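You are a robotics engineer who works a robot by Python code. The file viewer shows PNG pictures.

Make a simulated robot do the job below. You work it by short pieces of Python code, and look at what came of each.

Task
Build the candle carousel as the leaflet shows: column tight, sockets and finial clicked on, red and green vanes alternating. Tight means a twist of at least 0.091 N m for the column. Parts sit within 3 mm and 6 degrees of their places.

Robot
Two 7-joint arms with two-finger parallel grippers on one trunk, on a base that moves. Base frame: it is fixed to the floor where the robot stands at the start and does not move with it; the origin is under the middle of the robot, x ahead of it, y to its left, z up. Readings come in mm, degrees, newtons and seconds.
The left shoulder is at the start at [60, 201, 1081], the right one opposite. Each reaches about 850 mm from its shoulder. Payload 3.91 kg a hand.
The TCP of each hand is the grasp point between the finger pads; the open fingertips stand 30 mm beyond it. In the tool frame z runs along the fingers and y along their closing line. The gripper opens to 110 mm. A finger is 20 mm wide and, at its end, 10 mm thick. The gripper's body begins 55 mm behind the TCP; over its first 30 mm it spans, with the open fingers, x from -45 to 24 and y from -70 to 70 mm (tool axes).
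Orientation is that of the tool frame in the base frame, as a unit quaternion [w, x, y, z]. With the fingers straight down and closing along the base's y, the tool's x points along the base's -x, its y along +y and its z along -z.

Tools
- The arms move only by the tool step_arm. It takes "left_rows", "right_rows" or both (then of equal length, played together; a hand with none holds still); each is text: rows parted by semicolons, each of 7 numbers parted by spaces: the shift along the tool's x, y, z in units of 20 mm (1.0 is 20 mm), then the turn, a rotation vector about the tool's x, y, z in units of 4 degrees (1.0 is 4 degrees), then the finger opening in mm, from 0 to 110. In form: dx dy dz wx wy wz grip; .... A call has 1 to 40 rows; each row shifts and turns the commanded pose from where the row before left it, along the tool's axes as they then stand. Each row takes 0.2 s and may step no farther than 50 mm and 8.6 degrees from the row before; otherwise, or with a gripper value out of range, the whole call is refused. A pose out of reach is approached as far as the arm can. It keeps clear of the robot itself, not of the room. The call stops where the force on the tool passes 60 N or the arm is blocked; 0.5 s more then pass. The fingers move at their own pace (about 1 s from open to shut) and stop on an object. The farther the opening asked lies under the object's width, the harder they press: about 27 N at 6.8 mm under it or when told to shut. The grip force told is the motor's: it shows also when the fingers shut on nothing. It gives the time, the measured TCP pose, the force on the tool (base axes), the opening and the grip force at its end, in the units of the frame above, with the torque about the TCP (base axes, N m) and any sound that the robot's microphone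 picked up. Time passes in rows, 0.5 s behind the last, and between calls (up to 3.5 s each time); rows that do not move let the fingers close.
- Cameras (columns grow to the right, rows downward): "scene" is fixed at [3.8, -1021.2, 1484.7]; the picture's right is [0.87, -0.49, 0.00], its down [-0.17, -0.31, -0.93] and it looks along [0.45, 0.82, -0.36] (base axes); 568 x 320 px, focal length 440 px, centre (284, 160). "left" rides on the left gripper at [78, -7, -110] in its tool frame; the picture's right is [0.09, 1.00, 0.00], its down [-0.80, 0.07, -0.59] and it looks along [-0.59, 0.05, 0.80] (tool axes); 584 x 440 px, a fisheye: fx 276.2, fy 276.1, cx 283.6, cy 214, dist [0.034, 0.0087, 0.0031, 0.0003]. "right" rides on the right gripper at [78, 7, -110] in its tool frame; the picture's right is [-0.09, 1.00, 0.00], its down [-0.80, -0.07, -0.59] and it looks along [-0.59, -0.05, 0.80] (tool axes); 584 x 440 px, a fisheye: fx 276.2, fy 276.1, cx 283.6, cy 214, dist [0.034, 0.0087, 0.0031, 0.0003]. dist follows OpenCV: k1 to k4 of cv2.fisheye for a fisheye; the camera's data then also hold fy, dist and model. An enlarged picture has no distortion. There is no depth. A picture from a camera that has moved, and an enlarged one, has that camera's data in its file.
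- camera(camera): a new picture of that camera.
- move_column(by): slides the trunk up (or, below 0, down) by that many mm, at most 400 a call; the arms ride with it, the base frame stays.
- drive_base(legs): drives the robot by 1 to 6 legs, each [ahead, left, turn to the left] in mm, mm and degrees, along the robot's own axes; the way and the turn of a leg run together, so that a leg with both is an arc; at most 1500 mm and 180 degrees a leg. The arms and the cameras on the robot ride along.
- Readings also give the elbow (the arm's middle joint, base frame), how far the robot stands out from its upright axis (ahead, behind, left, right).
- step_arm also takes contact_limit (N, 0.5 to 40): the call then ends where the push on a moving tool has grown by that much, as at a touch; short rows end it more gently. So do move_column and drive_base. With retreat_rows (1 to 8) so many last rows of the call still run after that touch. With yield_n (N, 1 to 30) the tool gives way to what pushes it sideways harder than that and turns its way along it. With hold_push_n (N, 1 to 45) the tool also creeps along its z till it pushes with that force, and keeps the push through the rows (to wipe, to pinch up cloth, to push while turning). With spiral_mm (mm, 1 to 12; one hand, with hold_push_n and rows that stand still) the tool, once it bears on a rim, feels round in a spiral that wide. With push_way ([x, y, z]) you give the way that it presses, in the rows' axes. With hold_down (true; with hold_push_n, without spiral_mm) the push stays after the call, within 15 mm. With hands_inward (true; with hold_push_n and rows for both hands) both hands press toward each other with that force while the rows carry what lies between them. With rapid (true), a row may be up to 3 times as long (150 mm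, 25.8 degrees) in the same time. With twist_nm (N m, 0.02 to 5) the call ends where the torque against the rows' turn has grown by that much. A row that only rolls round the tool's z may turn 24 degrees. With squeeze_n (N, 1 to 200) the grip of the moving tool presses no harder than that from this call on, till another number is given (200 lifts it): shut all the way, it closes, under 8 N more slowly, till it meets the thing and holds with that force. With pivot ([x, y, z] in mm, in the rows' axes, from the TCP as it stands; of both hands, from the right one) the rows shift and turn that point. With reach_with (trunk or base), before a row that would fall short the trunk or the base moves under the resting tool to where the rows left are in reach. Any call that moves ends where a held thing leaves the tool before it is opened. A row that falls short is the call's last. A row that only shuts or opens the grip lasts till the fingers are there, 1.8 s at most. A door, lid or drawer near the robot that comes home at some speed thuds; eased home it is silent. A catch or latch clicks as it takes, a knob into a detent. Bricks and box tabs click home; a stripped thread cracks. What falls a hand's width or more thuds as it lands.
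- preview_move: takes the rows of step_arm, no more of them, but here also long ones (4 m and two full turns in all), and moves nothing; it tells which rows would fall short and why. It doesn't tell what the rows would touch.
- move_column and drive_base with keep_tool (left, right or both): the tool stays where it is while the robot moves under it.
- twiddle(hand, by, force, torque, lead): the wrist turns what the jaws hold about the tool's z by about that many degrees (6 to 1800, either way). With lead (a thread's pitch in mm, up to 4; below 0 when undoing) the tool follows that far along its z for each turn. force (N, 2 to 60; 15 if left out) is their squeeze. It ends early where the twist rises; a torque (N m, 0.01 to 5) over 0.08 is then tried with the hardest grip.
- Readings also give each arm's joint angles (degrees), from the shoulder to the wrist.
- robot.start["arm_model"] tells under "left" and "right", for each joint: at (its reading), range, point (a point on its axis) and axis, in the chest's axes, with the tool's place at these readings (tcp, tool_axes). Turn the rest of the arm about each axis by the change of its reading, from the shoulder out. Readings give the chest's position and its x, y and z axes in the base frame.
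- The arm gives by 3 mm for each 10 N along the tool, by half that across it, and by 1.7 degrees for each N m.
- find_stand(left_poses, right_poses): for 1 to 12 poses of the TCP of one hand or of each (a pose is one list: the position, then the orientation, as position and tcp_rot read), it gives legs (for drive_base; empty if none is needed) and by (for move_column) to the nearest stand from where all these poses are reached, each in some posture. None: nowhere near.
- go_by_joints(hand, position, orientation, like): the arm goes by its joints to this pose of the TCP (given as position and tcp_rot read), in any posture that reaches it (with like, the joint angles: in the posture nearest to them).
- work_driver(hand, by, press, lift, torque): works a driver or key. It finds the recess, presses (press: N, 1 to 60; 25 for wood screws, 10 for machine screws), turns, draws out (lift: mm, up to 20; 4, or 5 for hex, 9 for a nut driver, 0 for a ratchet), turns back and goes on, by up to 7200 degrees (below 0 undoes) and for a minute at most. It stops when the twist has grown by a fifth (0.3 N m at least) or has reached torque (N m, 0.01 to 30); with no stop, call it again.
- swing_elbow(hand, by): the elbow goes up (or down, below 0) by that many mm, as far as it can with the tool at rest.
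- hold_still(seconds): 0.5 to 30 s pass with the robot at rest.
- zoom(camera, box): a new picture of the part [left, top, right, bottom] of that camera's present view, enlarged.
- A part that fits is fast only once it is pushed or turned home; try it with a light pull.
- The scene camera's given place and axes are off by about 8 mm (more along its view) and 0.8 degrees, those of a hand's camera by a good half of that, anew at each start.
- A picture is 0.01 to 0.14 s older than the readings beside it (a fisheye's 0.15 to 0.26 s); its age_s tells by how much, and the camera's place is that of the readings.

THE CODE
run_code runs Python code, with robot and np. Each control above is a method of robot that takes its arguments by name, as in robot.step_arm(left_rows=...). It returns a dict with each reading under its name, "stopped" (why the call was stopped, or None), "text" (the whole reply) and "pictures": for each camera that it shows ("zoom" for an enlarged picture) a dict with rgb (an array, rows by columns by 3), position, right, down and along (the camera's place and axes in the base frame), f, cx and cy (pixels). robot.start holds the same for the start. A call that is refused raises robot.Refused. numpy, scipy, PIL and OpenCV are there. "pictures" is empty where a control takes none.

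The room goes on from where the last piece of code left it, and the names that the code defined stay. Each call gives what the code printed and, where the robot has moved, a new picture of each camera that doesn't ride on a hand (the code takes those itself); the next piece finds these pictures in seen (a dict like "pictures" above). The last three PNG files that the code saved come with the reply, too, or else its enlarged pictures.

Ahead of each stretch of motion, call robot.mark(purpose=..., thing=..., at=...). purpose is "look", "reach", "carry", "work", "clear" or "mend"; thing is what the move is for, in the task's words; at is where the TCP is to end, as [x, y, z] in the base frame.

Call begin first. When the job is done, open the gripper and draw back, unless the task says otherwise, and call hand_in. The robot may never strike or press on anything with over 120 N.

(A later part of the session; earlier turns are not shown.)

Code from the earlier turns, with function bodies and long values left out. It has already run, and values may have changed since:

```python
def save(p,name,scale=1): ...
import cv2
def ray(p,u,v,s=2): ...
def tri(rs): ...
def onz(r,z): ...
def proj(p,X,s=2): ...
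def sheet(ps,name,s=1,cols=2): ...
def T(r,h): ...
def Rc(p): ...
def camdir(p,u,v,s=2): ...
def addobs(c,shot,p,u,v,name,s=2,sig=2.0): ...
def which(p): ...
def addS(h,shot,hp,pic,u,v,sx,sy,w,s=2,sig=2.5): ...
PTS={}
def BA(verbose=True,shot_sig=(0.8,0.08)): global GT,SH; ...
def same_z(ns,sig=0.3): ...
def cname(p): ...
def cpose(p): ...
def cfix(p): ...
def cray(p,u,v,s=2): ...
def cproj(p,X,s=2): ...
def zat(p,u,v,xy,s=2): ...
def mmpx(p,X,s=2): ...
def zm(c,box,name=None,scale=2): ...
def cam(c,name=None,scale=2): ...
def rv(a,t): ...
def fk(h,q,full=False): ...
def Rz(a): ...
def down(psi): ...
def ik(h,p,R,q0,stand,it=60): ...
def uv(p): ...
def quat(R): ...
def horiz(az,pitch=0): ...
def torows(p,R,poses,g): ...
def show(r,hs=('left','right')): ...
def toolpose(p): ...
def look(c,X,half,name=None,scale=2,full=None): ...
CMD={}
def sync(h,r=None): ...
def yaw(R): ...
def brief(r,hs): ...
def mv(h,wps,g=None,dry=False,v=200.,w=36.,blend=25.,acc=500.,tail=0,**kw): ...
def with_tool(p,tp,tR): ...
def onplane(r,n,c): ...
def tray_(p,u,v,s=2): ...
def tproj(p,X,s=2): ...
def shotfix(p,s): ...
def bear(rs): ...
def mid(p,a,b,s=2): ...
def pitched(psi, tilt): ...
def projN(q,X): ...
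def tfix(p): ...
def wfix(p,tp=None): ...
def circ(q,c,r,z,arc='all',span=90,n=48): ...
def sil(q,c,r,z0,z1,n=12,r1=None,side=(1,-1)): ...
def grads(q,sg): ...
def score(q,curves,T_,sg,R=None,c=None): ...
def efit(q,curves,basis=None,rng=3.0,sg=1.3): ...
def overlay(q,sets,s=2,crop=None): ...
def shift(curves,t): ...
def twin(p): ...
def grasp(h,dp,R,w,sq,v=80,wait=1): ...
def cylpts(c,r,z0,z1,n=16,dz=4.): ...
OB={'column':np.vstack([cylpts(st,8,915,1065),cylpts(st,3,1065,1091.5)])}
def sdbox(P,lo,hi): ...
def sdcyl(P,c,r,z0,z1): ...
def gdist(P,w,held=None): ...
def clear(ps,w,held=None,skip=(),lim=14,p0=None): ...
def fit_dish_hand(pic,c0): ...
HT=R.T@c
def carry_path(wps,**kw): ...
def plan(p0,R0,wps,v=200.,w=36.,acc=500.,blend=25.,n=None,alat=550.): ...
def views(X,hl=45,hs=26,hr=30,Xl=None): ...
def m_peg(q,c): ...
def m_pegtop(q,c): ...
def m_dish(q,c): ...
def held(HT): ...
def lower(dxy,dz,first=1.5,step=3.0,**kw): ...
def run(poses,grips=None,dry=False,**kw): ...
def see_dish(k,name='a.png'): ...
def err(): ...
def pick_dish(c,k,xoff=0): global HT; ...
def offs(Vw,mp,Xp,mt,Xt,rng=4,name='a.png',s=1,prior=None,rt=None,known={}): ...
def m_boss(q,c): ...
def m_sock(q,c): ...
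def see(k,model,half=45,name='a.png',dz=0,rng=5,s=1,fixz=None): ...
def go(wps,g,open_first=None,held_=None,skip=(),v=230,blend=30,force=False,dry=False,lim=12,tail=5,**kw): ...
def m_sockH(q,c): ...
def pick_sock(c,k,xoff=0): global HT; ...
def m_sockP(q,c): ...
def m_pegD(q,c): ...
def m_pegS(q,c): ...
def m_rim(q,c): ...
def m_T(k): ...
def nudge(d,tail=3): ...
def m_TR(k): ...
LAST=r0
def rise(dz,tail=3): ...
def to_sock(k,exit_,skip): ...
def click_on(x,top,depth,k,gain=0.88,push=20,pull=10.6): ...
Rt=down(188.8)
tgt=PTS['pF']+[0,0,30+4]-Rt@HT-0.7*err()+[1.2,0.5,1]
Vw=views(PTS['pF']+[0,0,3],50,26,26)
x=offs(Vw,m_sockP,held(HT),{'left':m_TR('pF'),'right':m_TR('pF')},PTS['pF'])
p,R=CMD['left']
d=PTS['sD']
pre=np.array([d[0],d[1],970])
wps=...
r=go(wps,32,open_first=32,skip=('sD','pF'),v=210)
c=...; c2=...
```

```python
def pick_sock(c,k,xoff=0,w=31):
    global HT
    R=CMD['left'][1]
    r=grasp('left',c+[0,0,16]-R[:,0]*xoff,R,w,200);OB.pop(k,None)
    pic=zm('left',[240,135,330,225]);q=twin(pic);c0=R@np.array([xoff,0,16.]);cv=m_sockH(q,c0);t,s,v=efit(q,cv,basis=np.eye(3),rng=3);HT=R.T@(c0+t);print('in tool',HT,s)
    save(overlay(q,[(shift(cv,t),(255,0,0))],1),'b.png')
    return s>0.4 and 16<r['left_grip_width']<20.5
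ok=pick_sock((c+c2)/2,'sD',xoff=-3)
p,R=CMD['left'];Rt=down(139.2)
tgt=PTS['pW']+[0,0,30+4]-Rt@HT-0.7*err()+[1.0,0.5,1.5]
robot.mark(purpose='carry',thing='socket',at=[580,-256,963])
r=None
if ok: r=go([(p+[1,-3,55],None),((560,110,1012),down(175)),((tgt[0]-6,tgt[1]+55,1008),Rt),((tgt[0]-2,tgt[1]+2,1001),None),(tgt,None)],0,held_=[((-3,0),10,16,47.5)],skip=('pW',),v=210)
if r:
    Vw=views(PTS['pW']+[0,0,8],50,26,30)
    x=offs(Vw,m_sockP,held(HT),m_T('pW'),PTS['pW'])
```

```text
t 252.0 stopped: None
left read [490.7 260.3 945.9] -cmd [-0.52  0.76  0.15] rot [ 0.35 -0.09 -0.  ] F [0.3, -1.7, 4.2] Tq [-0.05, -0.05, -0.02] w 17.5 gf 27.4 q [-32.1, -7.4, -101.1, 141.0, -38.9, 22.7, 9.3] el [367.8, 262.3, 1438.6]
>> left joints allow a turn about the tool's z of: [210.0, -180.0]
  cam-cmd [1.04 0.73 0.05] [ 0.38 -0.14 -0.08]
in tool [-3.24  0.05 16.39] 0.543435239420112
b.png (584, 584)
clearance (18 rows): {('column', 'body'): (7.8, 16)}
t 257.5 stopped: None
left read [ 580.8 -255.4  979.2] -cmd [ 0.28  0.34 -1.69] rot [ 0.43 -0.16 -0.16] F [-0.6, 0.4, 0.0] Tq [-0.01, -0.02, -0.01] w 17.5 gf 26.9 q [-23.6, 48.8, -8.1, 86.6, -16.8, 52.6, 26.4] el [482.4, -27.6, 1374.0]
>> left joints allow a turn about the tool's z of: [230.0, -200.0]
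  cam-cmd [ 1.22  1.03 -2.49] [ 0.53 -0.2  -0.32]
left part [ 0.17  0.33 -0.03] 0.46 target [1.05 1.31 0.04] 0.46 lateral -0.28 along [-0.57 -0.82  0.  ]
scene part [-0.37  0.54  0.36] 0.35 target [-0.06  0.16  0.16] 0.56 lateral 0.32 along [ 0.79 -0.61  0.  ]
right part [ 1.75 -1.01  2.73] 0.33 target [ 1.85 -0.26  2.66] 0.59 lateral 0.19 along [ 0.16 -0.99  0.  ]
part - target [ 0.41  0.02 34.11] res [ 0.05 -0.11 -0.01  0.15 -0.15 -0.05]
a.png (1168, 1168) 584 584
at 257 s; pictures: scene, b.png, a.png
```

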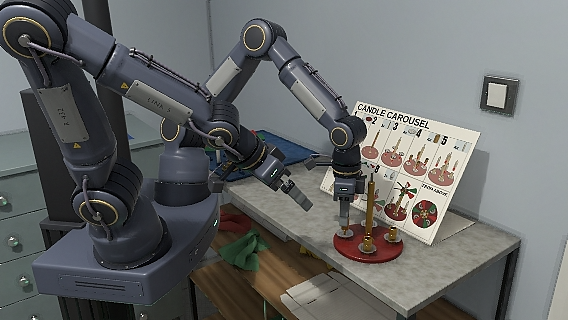

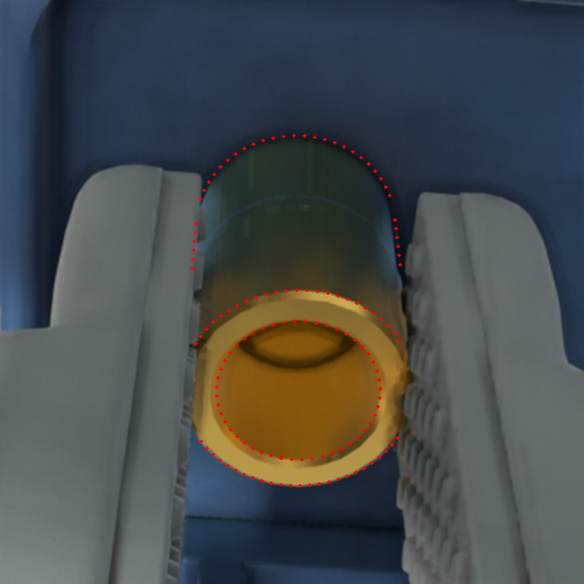

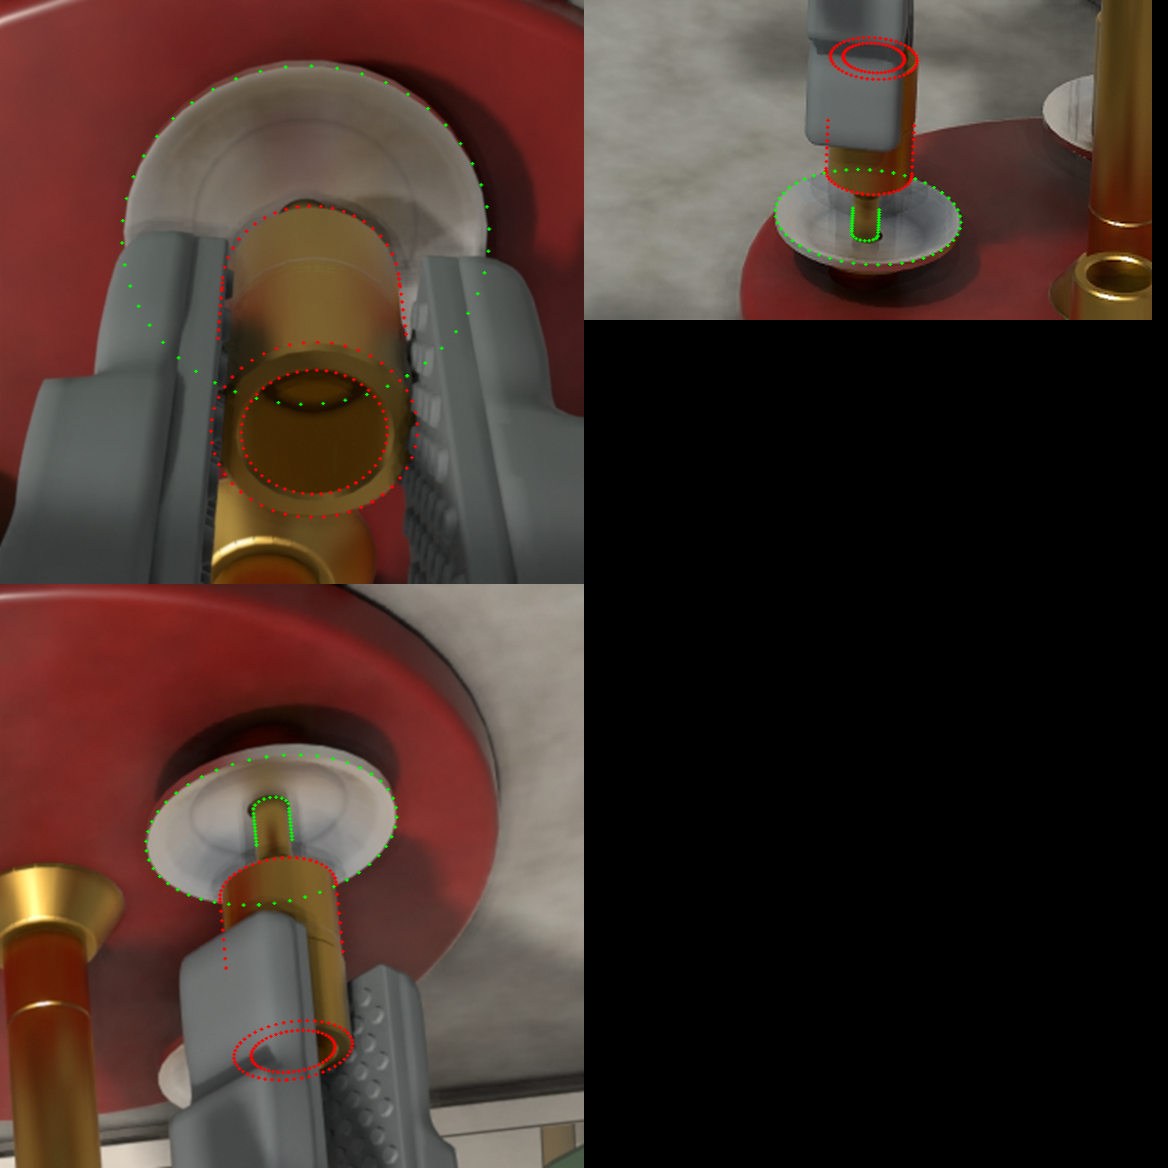

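```python
robot.mark(purpose='work',thing='socket',at=[580,-256,963])
r=click_on(x,30,5.5,'pW',gain=0.9,pull=11.4)
Vw=views(PTS['pW']+[0,0,3],50,26,30)
x=offs(Vw,m_sockP,held(HT),m_TR('pW'),PTS['pW'])
```

```text
t 259.0 stopped: None
left read [ 580.5 -256.   970.5] -cmd [ 0.35 -0.25 -0.77] rot [ 0.32 -0.12 -0.16] F [-0.8, -1.2, 2.2] Tq [-0.01, 0.03, 0.0] w 17.5 gf 26.8 q [-23.4, 49.7, -8.1, 87.0, -16.9, 51.3, 26.5] el [488.1, -33.0, 1371.4]
>> left joints allow a turn about the tool's z of: [230.0, -200.0]
  cam-cmd [ 1.07  0.18 -1.11] [ 0.29 -0.09 -0.34]
t 260.7 stopped: None
left read [ 580.8 -256.3  963.4] -cmd [ 0.65 -0.55 -2.87] rot [ 0.03 -0.25 -0.16] F [-1.7, 2.7, 19.8] Tq [0.0, -0.02, -0.02] w 17.5 gf 27.1 q [-23.2, 50.5, -8.3, 87.0, -17.0, 50.2, 26.6] el [486.7, -34.9, 1367.7]
>> left joints allow a turn about the tool's z of: [230.0, -200.0] | heard: snap
  cam-cmd [ 0.61  0.95 -2.65] [ 0.27 -0.31 -0.32]
  resync [ 580.78 -255.55  963.51]
  cmd kept [ 580.15 -255.75  964.46]
t 262.2 stopped: None
left read [ 580.9 -256.2  963.4] -cmd [  0.75  -0.45 -12.46] rot [ 0.07 -0.15 -0.16] F [0.1, -2.9, -7.8] Tq [-0.09, 0.02, -0.03] w 17.5 gf 26.9 q [-23.3, 50.1, -8.3, 87.6, -17.0, 50.0, 26.7] el [487.5, -32.0, 1370.4]
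>> left joints allow a turn about the tool's z of: [230.0, -200.0]
  cam-cmd [  0.71   1.02 -12.09] [ 0.21 -0.21 -0.33]
mean [0.31, -2.99, -8.06]
left part [ 0.03  0.41 -0.12] 0.47 target [ 0.67  1.54 -0.19] 0.36 lateral 0.35 along [-0.58 -0.82  0.  ]
scene part [-0.65  0.58  0.12] 0.29 target [-0.1   0.19  0.16] 0.47 lateral 0.13 along [ 0.79 -0.61  0.  ]
right part [ 1.75 -0.65  2.61] 0.25 target [ 1.83 -0.27  2.63] 0.53 lateral 0.26 along [ 0.16 -0.99  0.  ]
part - target [-0.02 -0.4  19.01] res [-0.02  0.24  0.1  -0.12  0.13 -0.1 ]
a.png (1168, 1168) 584 584
at 262 s; pictures: scene, a.png
```

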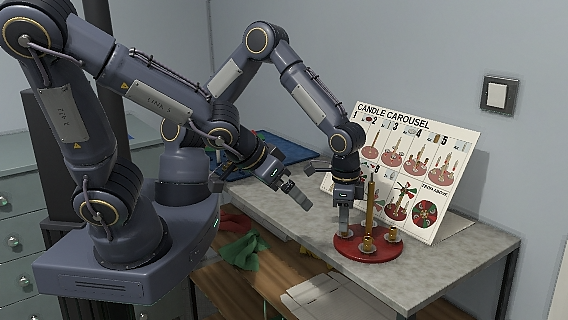

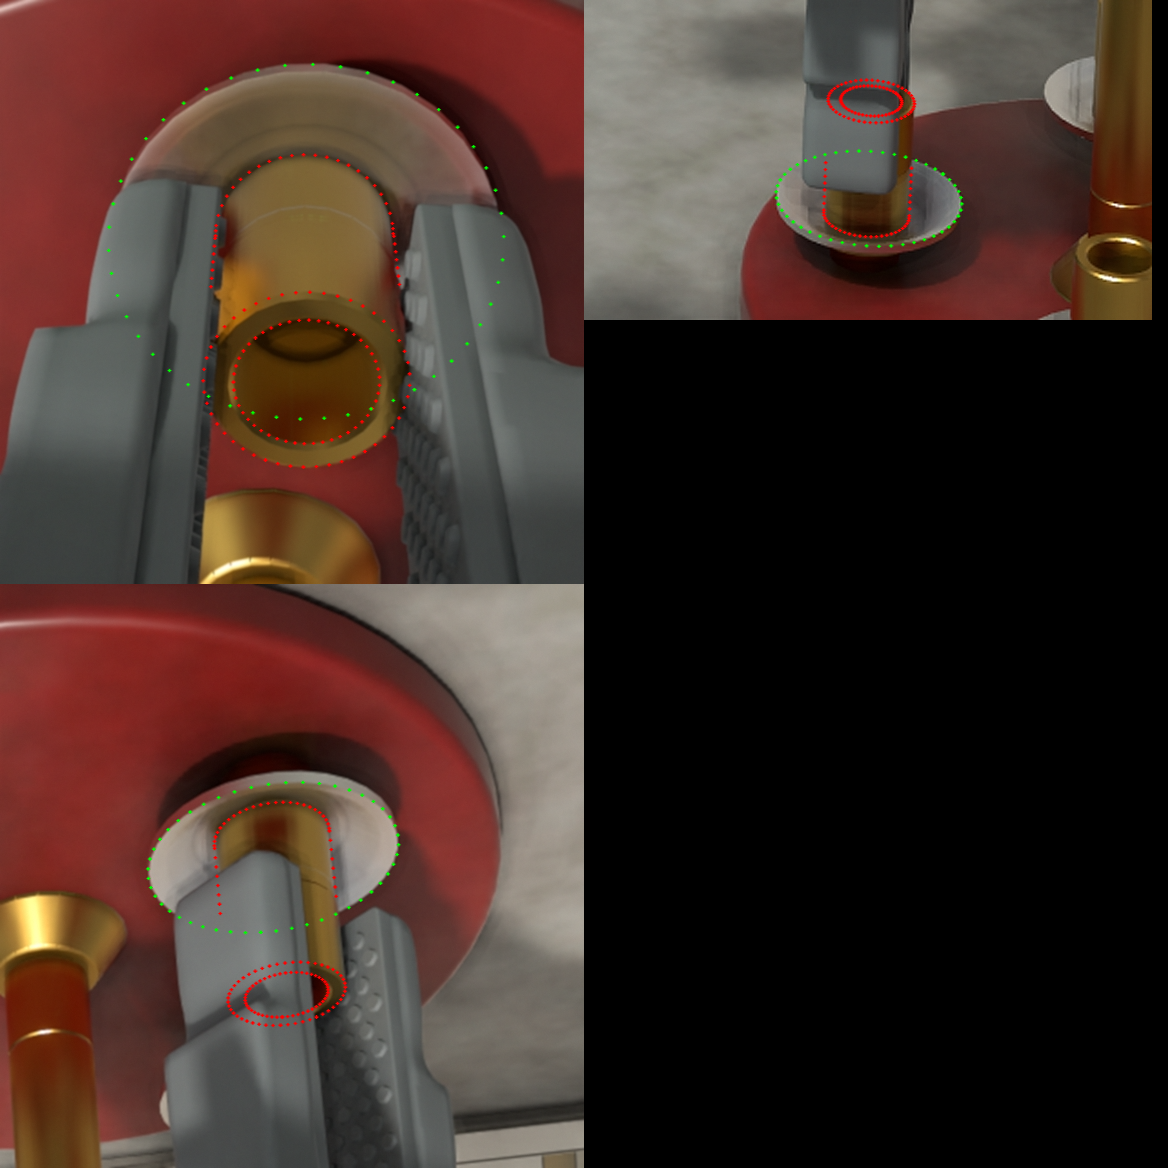

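```python
OB['pW']=cylpts(PTS['pW'],10,915,949)
CMD['left']=(CMD['left'][0]+[0,0,3],CMD['left'][1])
def to_candle(k,exit_,skip,w0=30):
    d=PTS[k];pre=np.array([d[0],d[1],975])
    robot.mark(purpose='reach',thing='candle',at=[float(d[0]),float(d[1]),954])
    return go(exit_+[((pre[0]+3,pre[1]-70,1040),down(187)),((pre[0],pre[1]-2,1035),None),(pre,None)],30,open_first=w0,skip=skip)
p,R=CMD['left']
r=to_candle('c4',[((p[0]-2,p[1]+2,1000),None),((p[0],p[1]+60,1012),None)],('pW',))
if r:
    pic=look('left',PTS['c4']+[0,0,-40],70,'a.png')
    sc_=look('scene',PTS['c3']+[0,0,-40],30,'b.png')
```

```text
clearance (22 rows): {('column', 'body'): (8.3, 0), ('c4', 'tip'): (8.0, 19), ('c4', 'finger'): (9.9, 20)}
t 269.5 stopped: None
left read [647.4 406.5 973.8] -cmd [ 0.13  0.52 -1.2 ] rot [ 0.01 -0.11 -0.23] F [0.0, -0.1, -0.1] Tq [0.01, 0.0, -0.03] w 30.4 gf 0.0 q [45.5, 22.2, -40.3, 96.6, 15.5, 46.6, -44.7] el [507.1, 226.2, 1394.3]
>> left joints allow a turn about the tool's z of: [140.0, -250.0]
  cam-cmd [ 0.42  1.25 -0.64] [ 0.22 -0.22 -0.32]
a.png (1168, 1168)
b.png (1136, 640)
at 270 s; pictures: scene, a.png, b.png
```

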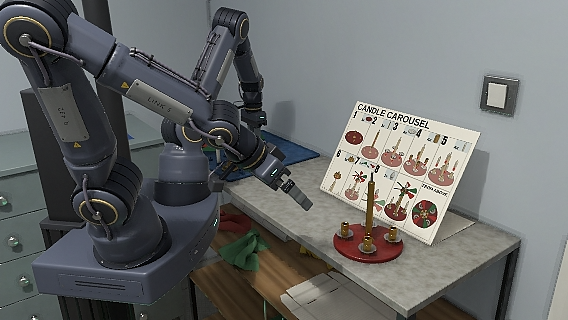

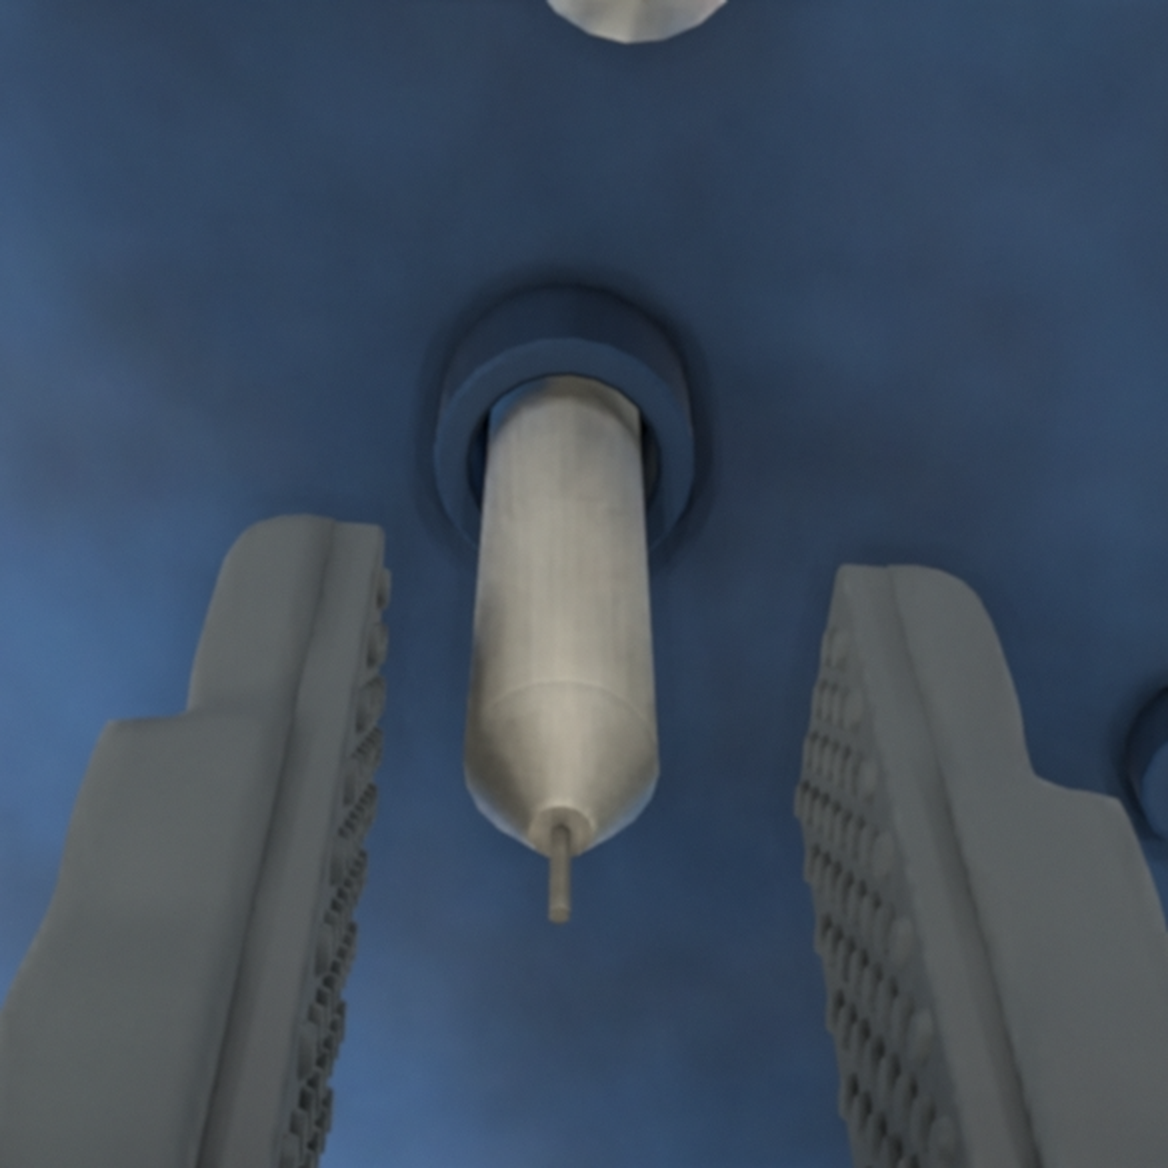

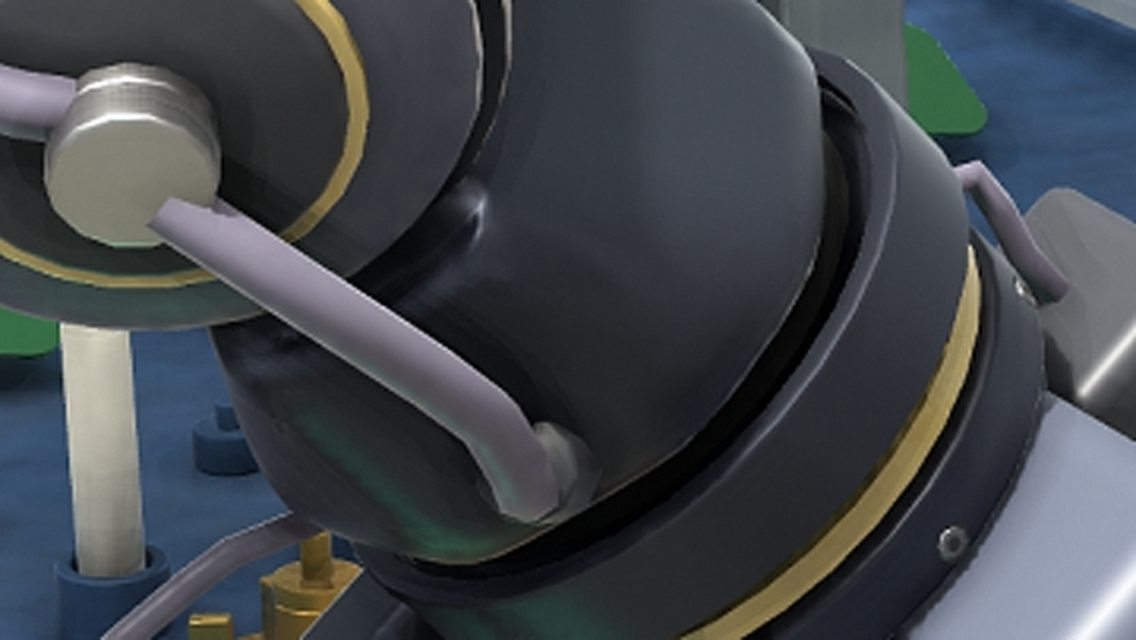

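```python
q=twin(pic);tp=(toolpose(pic)[0]+T(LAST,'left')[0])/2
W=onz(ray(q,560,915),PTS['c4'][2]-tp[2]);print('wick',W,'cup',onz(ray(q,564,450),911.8-tp[2]))
def zq(q,u,v,xy,s=2):
    o,d=ray(q,u,v,s);t=((np.array(xy[:2])-o[:2])@d[:2])/(d[:2]@d[:2]);return (o+t*d)[2]
print('cone top',zq(q,561,830,W)-W[2],'shoulder',zq(q,562,680,W+6.4*down(187)[:,0])-W[2],'width',np.linalg.norm(onz(ray(q,465,765),W[2]-17)-onz(ray(q,659,772),W[2]-17)))
def m_cand(q,c,z0=-60): return sil(q,c,6.45,z0,-17.5,16)+[circ(q,c,6.45,-17,(70,130),n=12),circ(q,c,6.45,-17,(-130,-70),n=12),circ(q,c,2.0,-9,n=16),circ(q,c,0.65,0,'far',n=8)]+sil(q,c,0.65,-6,0,6)
c,c2=see('c4',m_cand,half=70,dz=-40,rng=3,s=2)
```

```text
wick [-1.18 -2.92  3.45] cup [ -1.89  -3.2  -62.28]
cone top -9.148726377645588 shoulder -16.833989013108535 width 12.769443983334547
c4 rel [-1.33 -3.05  3.84] world [646.21 403.82 977.92] 0.66 | at known height [-1.1  -3.    3.45]
a.png (1168, 1168)
at 270 s; pictures: a.png
```

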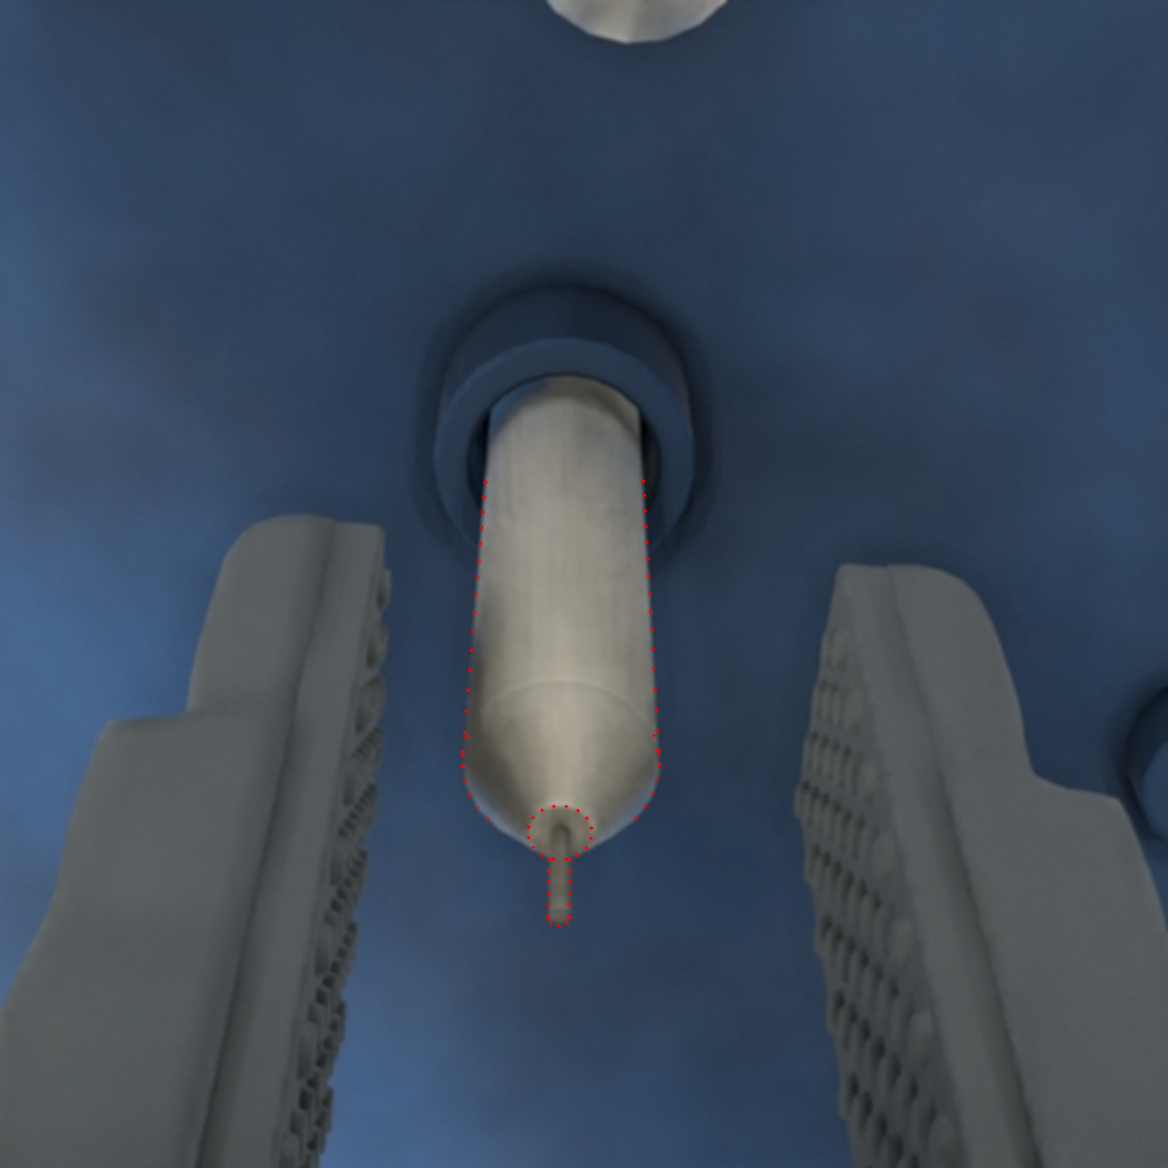

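```python
def pick_cand(c,k,xoff=0,w=24):
    global HT
    R=CMD['left'][1]
    r=grasp('left',c+[0,0,-24]-R[:,0]*xoff,R,w,15);OB.pop(k,None)
    pic=zm('left',[215,125,355,265]);q=twin(pic);c0=R@np.array([xoff,0,-24.]);cv=m_cand(q,c0);t,s,v=efit(q,cv,basis=np.eye(3),rng=3);HT=R.T@(c0+t);print('in tool',HT,s)
    save(overlay(q,[(shift(cv,t),(255,0,0))],1),'b.png')
    return 10<r['left_grip_width']<14
ok=pick_cand((c+c2)/2,'c4')
SK={k:np.r_[PTS[k][:2],948.4] for k in ('pE','pN','pF','pW')}
p,R=CMD['left'];Rt=down(178.9)
tgt=SK['pE']+[0,0,78+5]-Rt@HT-0.7*err()+[1.8,0.5,1.5]
robot.mark(purpose='carry',thing='candle',at=[669.4,-334.2,988])
r=None
if ok: r=go([(p+[0,0,60],None),((665,280,1040),None),((676,-180,1050),Rt),((tgt[0]+3,tgt[1]+3,1050),None),(tgt,None)],0,held_=[((0,0),6.5,-24,55)],skip=('pE',))
if r:
    Vw=views(SK['pE']+[0,0,8],55,26,26);sheet([Vw['left'],Vw['right'],Vw['scene']],'a.png')
```

```text
t 272.2 stopped: None
left read [646.4 402.9 954.9] -cmd [ 0.35 -0.06  0.26] rot [ 0.24 -0.1  -0.  ] F [-0.5, -0.4, -0.4] Tq [0.03, -0.05, 0.03] w 12.3 gf 14.1 q [46.8, 24.5, -38.9, 97.6, 17.3, 43.5, -45.8] el [512.6, 228.5, 1386.8]
>> left joints allow a turn about the tool's z of: [180.0, -250.0]
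  cam-cmd [ 0.47  0.64 -0.54] [ 0.3  -0.16 -0.18]
in tool [  1.43  -0.35 -25.09] 0.4724124988207106
b.png (584, 584)
clearance (23 rows): {}
t 278.5 stopped: None
left read [ 674.1 -334.9 1007.1] -cmd [ 1.73 -1.29 -0.81] rot [0.23 0.11 0.07] F [0.7, -0.8, -0.4] Tq [-0.01, -0.01, 0.01] w 12.3 gf 14.6 q [-23.0, 65.1, -18.5, 48.8, -2.8, 72.5, 52.4] el [493.7, -90.9, 1306.9]
>> left joints allow a turn about the tool's z of: [240.0, -130.0]
  cam-cmd [ 0.79  1.28 -1.83] [ 0.22  0.03 -0.03]
a.png (1168, 1168) 584 584
at 279 s; pictures: scene, b.png, a.png
```

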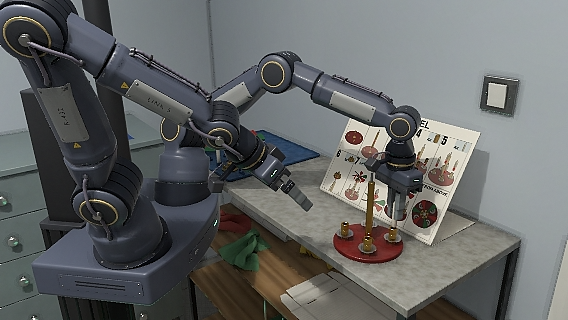

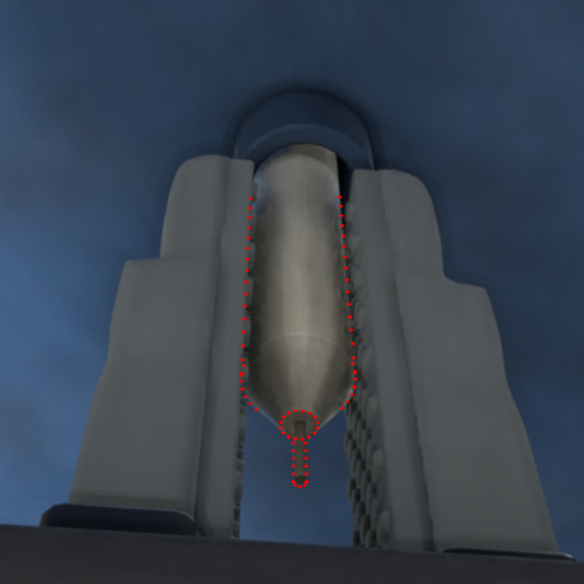

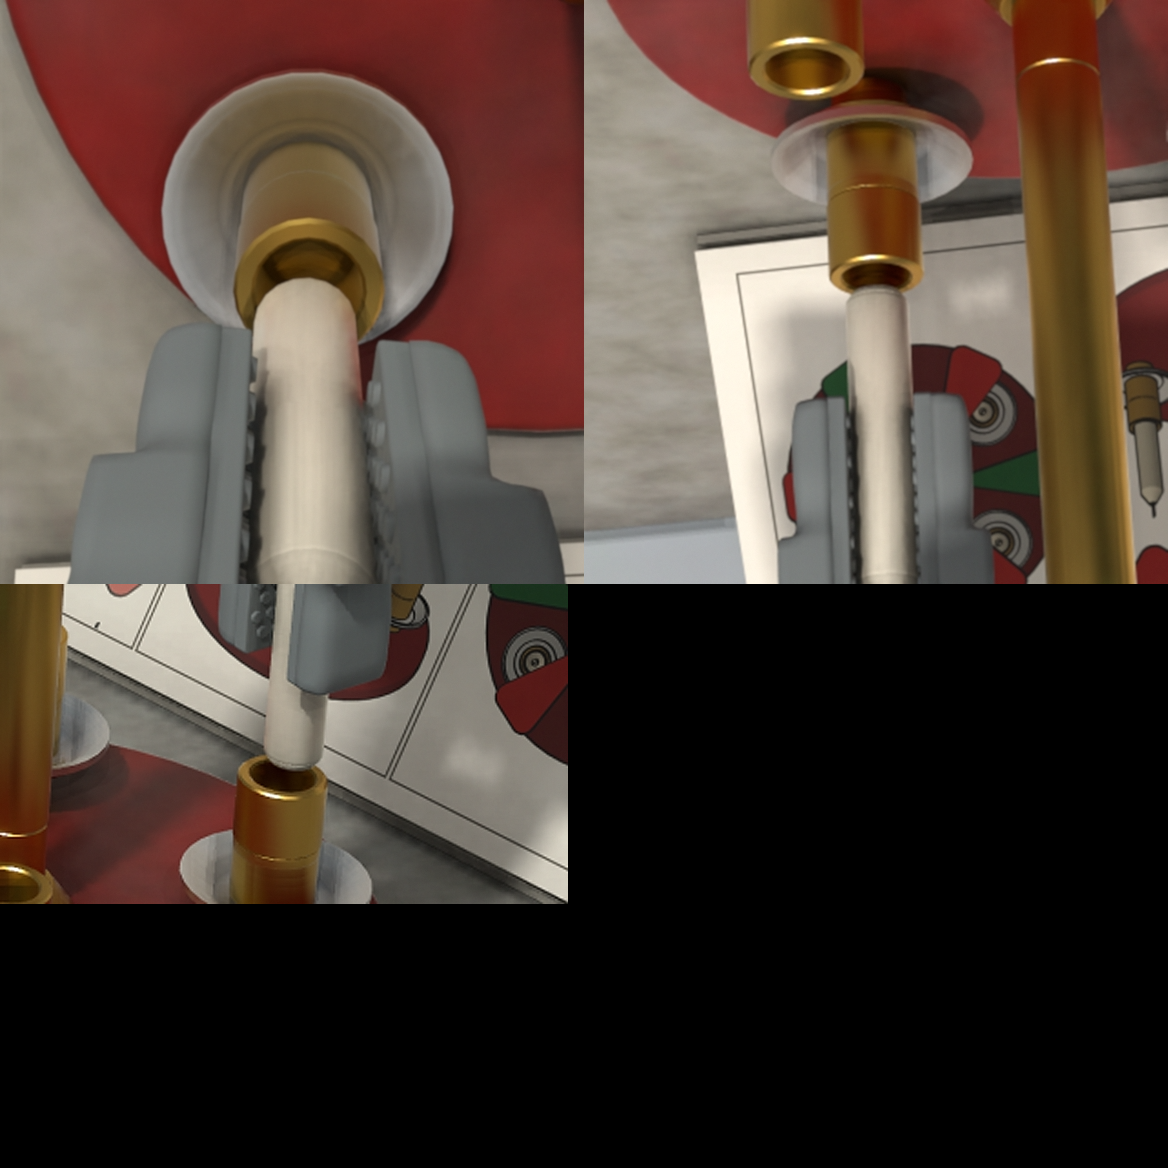

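```python
def m_candB(q,c):
    if q['cam']=='left': return sil(q,c,6.45,1.2,14,8)+[circ(q,c,6.45,1.0,'near',85)]
    return sil(q,c,6.45,1.2,16,10)+[circ(q,c,5.6,0,'near',60,n=24),circ(q,c,6.45,1.0,'near',85,n=24)]
def m_sockT(q,c):
    return [circ(q,c,9.6,-0.3,'near',125),circ(q,c,7.1,0,'near',115)]+sil(q,c,9.6,-20,-1,12)
HB=HT+[0,0,78]
x=offs(Vw,m_candB,held(HB),m_sockT,SK['pE'],s=1)
```

```text
left part [0.41 1.24 0.23] 0.8 target [1.1  2.25 0.51] 0.61 lateral 0.67 along [ 0.07 -1.    0.  ]
scene part [-0.15 -0.76 -1.16] 0.64 target [ 0.13 -0.13  0.  ] 0.67 lateral 1.86 along [ 0.71 -0.7   0.  ]
right part [-1.73 -1.32 -3.67] 0.61 target [ 1.27 -0.55  2.7 ] 0.69 lateral 0.30 along [-0.06 -1.    0.  ]
part - target [ 3.31 -0.15  0.78] res [-0.41  0.63  0.61  1.85 -0.35 -2.21]
a.png (1168, 1168) 584 584
at 279 s; pictures: a.png
```

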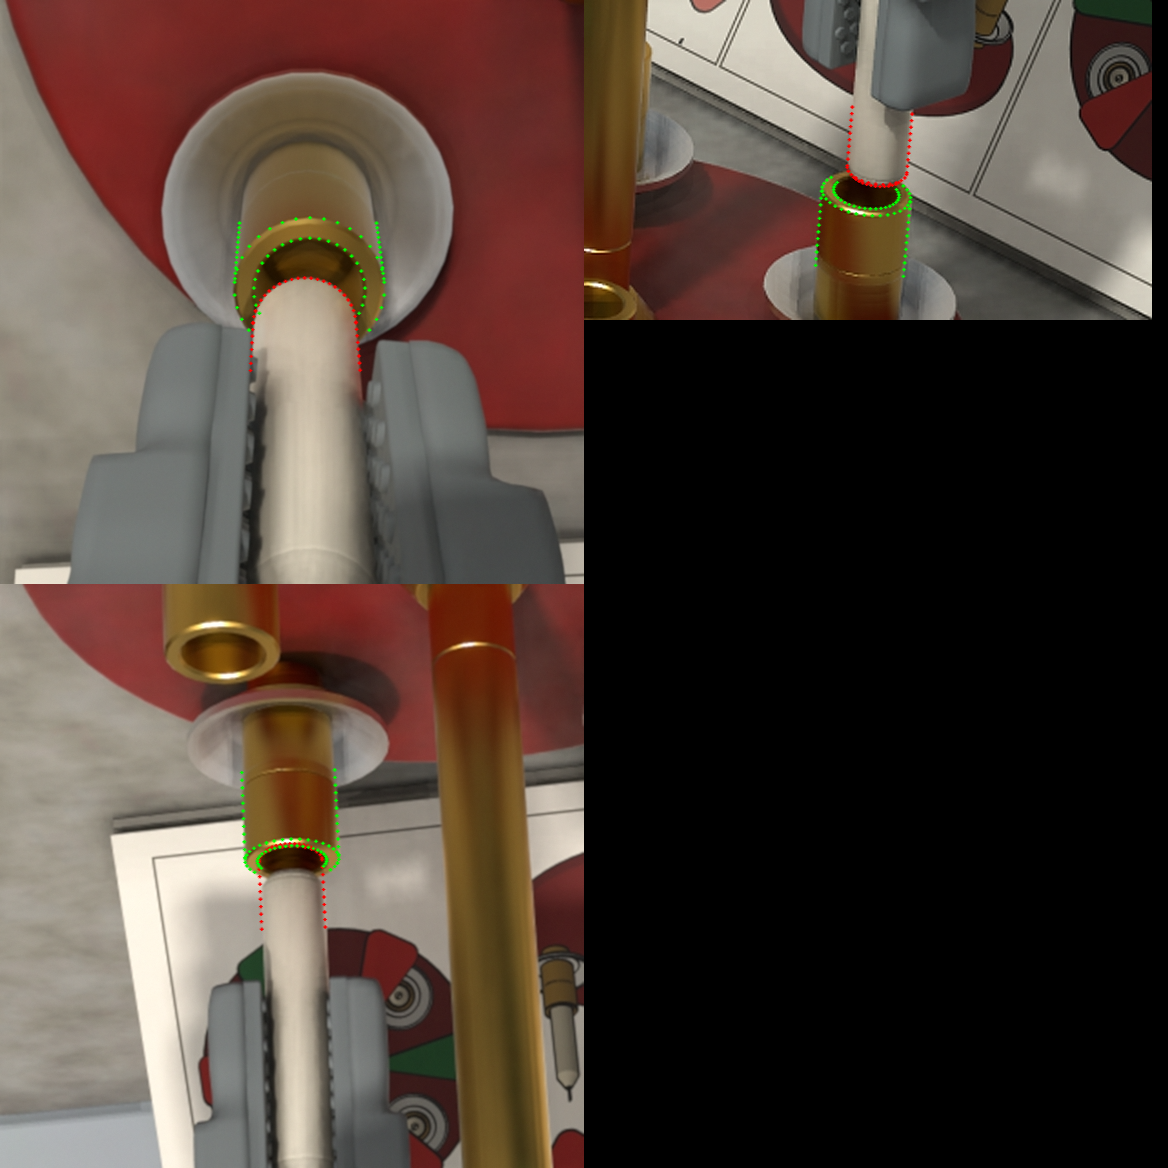

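```python
def offs(Vw,mp,Xp,mt,Xt,rng=2.6,name='a.png',s=1,rt=3.6):
    A=[];b=[];ims=[]
    for k,pic in Vw.items():
        fp=mp.get(k) if isinstance(mp,dict) else mp;ft=mt.get(k) if isinstance(mt,dict) else mt
        if fp is None or ft is None:
            ims.append({'rgb':cv2.resize(np.asarray(pic['rgb']).astype('uint8'),None,fx=s,fy=s)});continue
        q=wfix(pic);ct=ft(q,Xt);tt,s_t,v2=efit(q,ct,rng=rt)
        X0=Xp+tt if k!='left' else Xp+(toolpose(pic)[0]-T(LAST,'left')[0])/2
        cp=fp(q,X0);tp_,sp,v=efit(q,cp,rng=rng)
        d=(X0+tp_)-(Xt+tt);a=np.cross(v,[0,0,1.]);a/=np.linalg.norm(a);bb=np.cross(v,a)
        wgt={'left':1.5,'right':1.0,'scene':1.0}[k]
        A+=[a*wgt,bb*wgt*.7];b+=[d@a*wgt,d@bb*wgt*.7]
        print(k,'part',tp_,round(sp,2),'target',tt,round(s_t,2),'lateral %.2f along'%(d@a),a)
        ims.append(overlay(q,[(shift(cp,tp_),(255,0,0)),(shift(ct,tt),(0,255,0))],s))
    A=np.array(A);b=np.array(b);x=np.linalg.lstsq(A,b,rcond=None)[0];print('part - target',x,'res',A@x-b)
    sheet(ims,name);return x
x=offs(Vw,m_candB,held(HB),m_sockT,SK['pE'])
```

```text
left part [ 1.   -0.03  0.45] 0.8 target [1.09 2.25 0.51] 0.61 lateral 0.70 along [ 0.09 -1.    0.  ]
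scene part [-0.28 -0.63 -1.16] 0.64 target [ 0.13 -0.13  0.  ] 0.67 lateral 1.86 along [ 0.71 -0.7   0.  ]
right part [-0.94 -0.84 -2.02] 0.58 target [ 1.27 -0.54  2.7 ] 0.69 lateral 0.24 along [-0.06 -1.    0.  ]
part - target [ 2.49 -0.37  3.64] res [-0.15  0.16  0.18  0.34 -0.01 -0.44]
a.png (1168, 1168) 584 584
at 279 s; pictures: a.png
```

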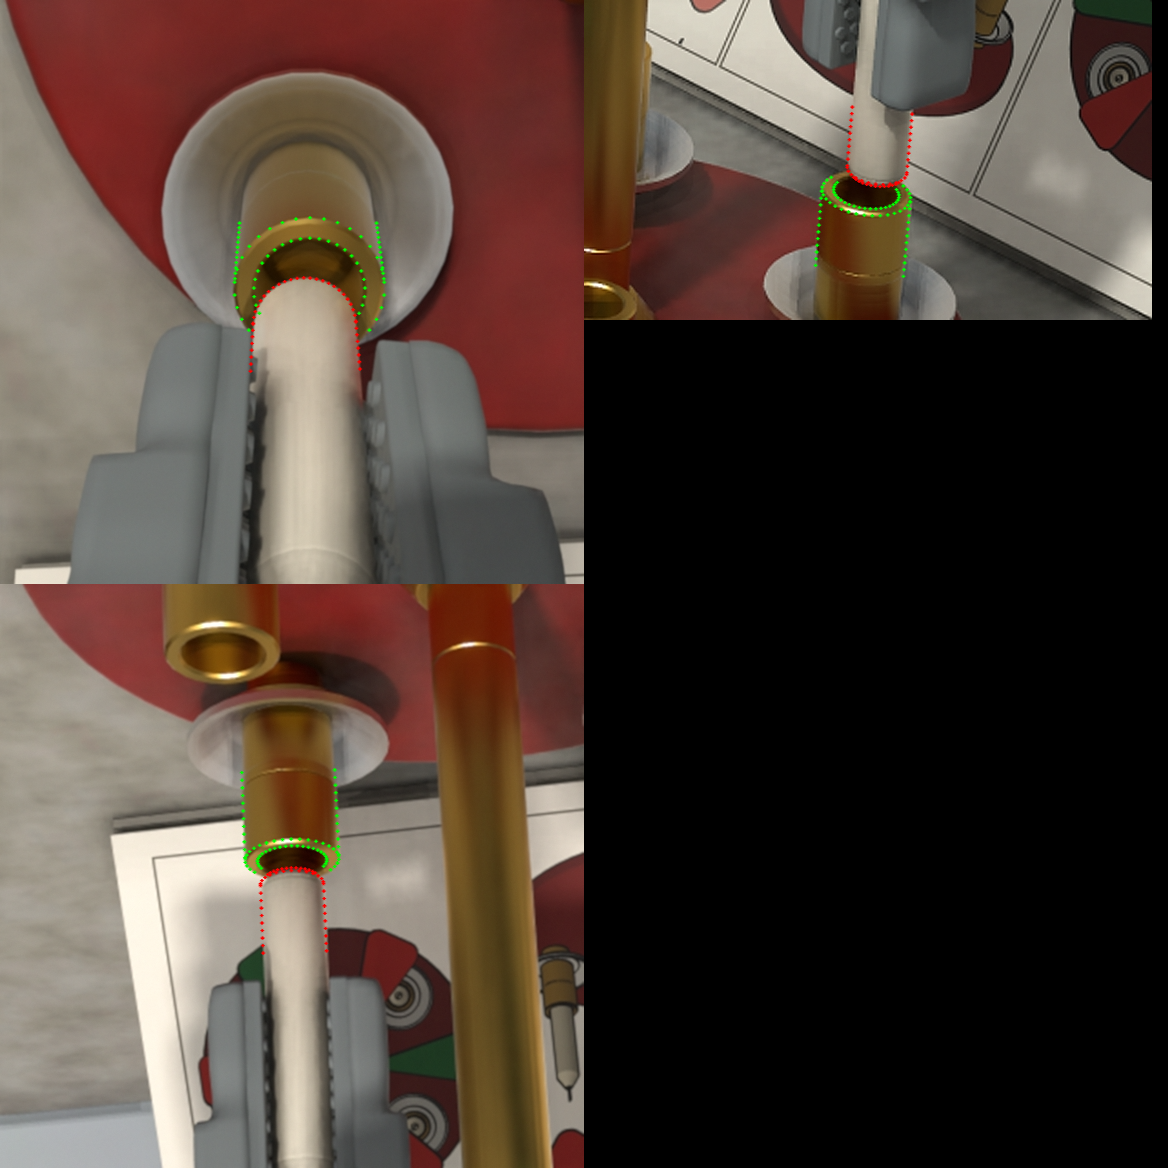

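```python
z0=LAST['left_position'][2]
r=lower((-2.3,0.3),x[2]+18,first=0.8,step=2.2,contact_limit=4)
print('went',z0-r['left_position'][2],'gap',x[2])
Vw=views(SK['pE']+[0,0,8],55,26,26);sheet([Vw['left'],Vw['right'],Vw['scene']],'a.png')
```

```text
t 281.4 stopped: stopped in row 11 (left hand): the force on the tool changed by as much as was asked; the commanded pose now lies on the row's line, as far along as the tool got
left read [ 668.9 -334.2  988.7] -cmd [-1.17 -0.89  2.43] rot [0.23 0.11 0.07] F [0.8, -1.0, 0.4] Tq [0.02, -0.02, 0.0] w 12.3 gf 14.6 q [-22.9, 66.0, -18.4, 50.7, -2.8, 69.6, 52.7] el [497.1, -96.3, 1307.4]
>> left joints allow a turn about the tool's z of: [240.0, -130.0] | stopped in row 11 (left hand): the force on the tool changed by as much as was asked; the commanded pose now lies on the row's line, as far along as the tool got
  cam-cmd [-0.62  0.67  0.03] [ 0.26  0.09 -0.11]
  resync [ 669.17 -333.42  987.5 ]
  cmd kept [ 670.07 -333.31  988.82]
went 18.399999999999977 gap 3.6428631135102028
a.png (1168, 1168) 584 584
at 281 s; pictures: scene, a.png
```

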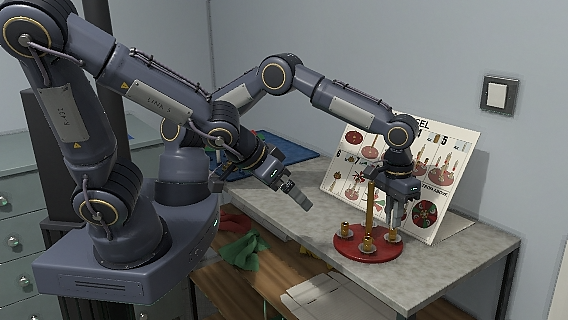

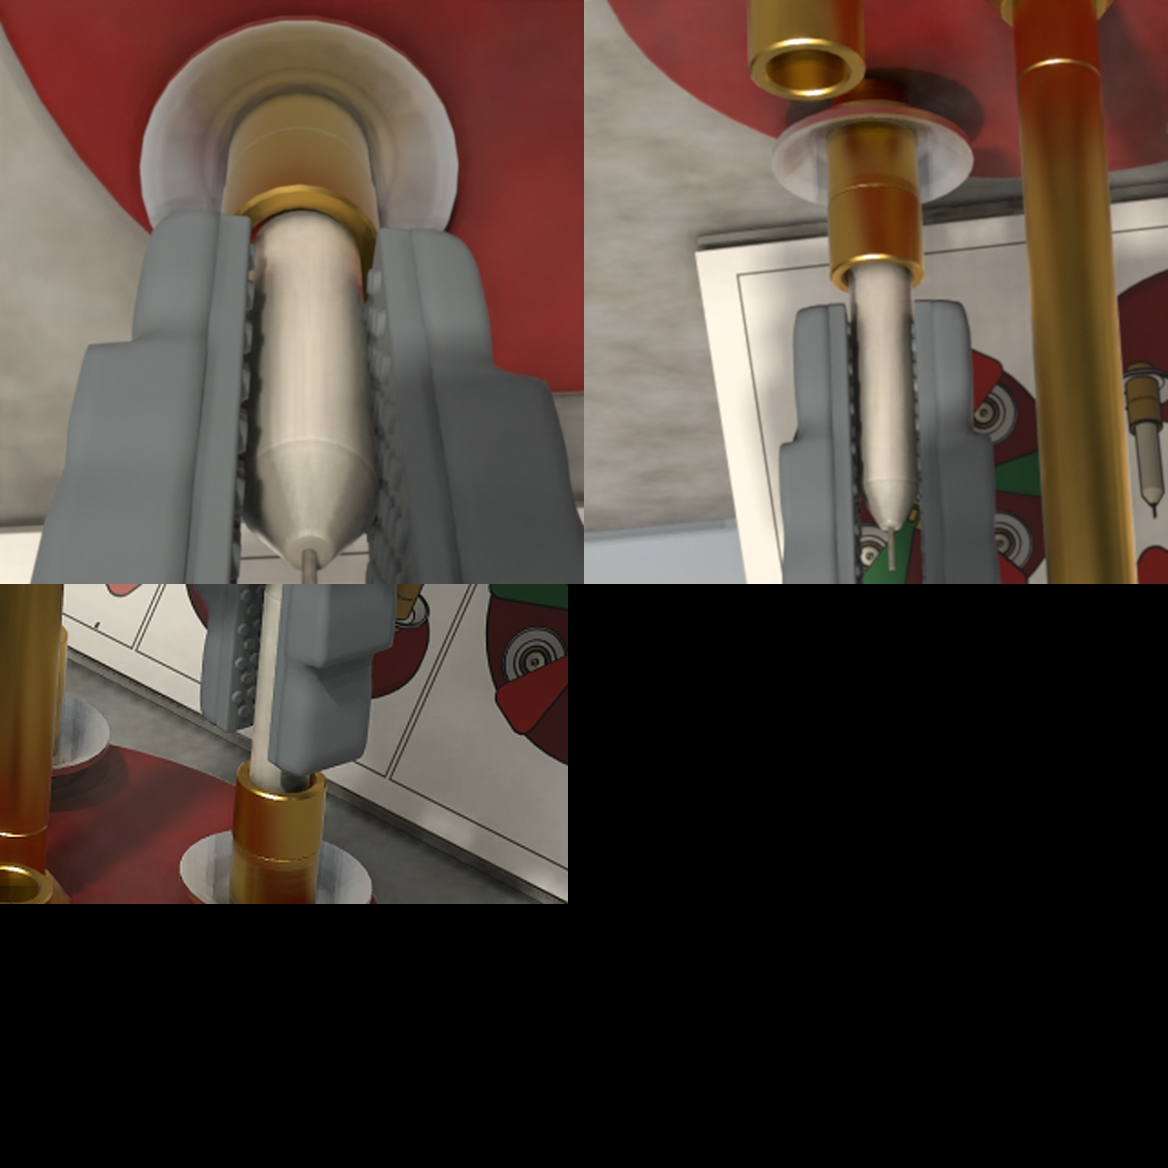

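```python
def candle_ob(k): OB[k]=np.vstack([cylpts(PTS[k],10,915,949),cylpts(PTS[k],6.5,949,996),cylpts(PTS[k],1.5,996,1012)])
candle_ob('pE')
p,R=CMD['left']
r=to_candle('c3',[((p[0],p[1],1066),None),((676,-180,1062),None)],())
if r: c,c2=see('c3',m_cand,half=70,dz=-40,rng=4)
ce=look('scene',SK['pE']+[0,0,25],40,'b.png',1)
```

```text
clearance (25 rows): {('pE', 'tip'): (7.5, 1), ('pE', 'finger'): (7.6, 0), ('c3', 'tip'): (8.0, 22), ('c3', 'finger'): (9.9, 23)}
t 288.5 stopped: None
left read [596.7 401.5 974.5] -cmd [ 1.01  1.98 -0.5 ] rot [ 0.01 -0.11 -0.  ] F [0.4, 0.2, -0.9] Tq [0.01, 0.0, 0.01] w 30.5 gf 0.1 q [37.3, 19.6, -53.6, 106.1, 21.5, 43.0, -54.6] el [494.2, 211.4, 1407.9]
>> left joints allow a turn about the tool's z of: [130.0, -260.0]
  cam-cmd [ 2.13  1.75 -1.05] [ 0.25 -0.21 -0.19]
c3 rel [-0.46 -3.78  4.24] world [596.8  397.6  978.46] 0.72 | at known height [ 0.13 -3.66  3.21]
a.png (584, 584)
b.png (568, 320)
at 289 s; pictures: scene, a.png, b.png
```

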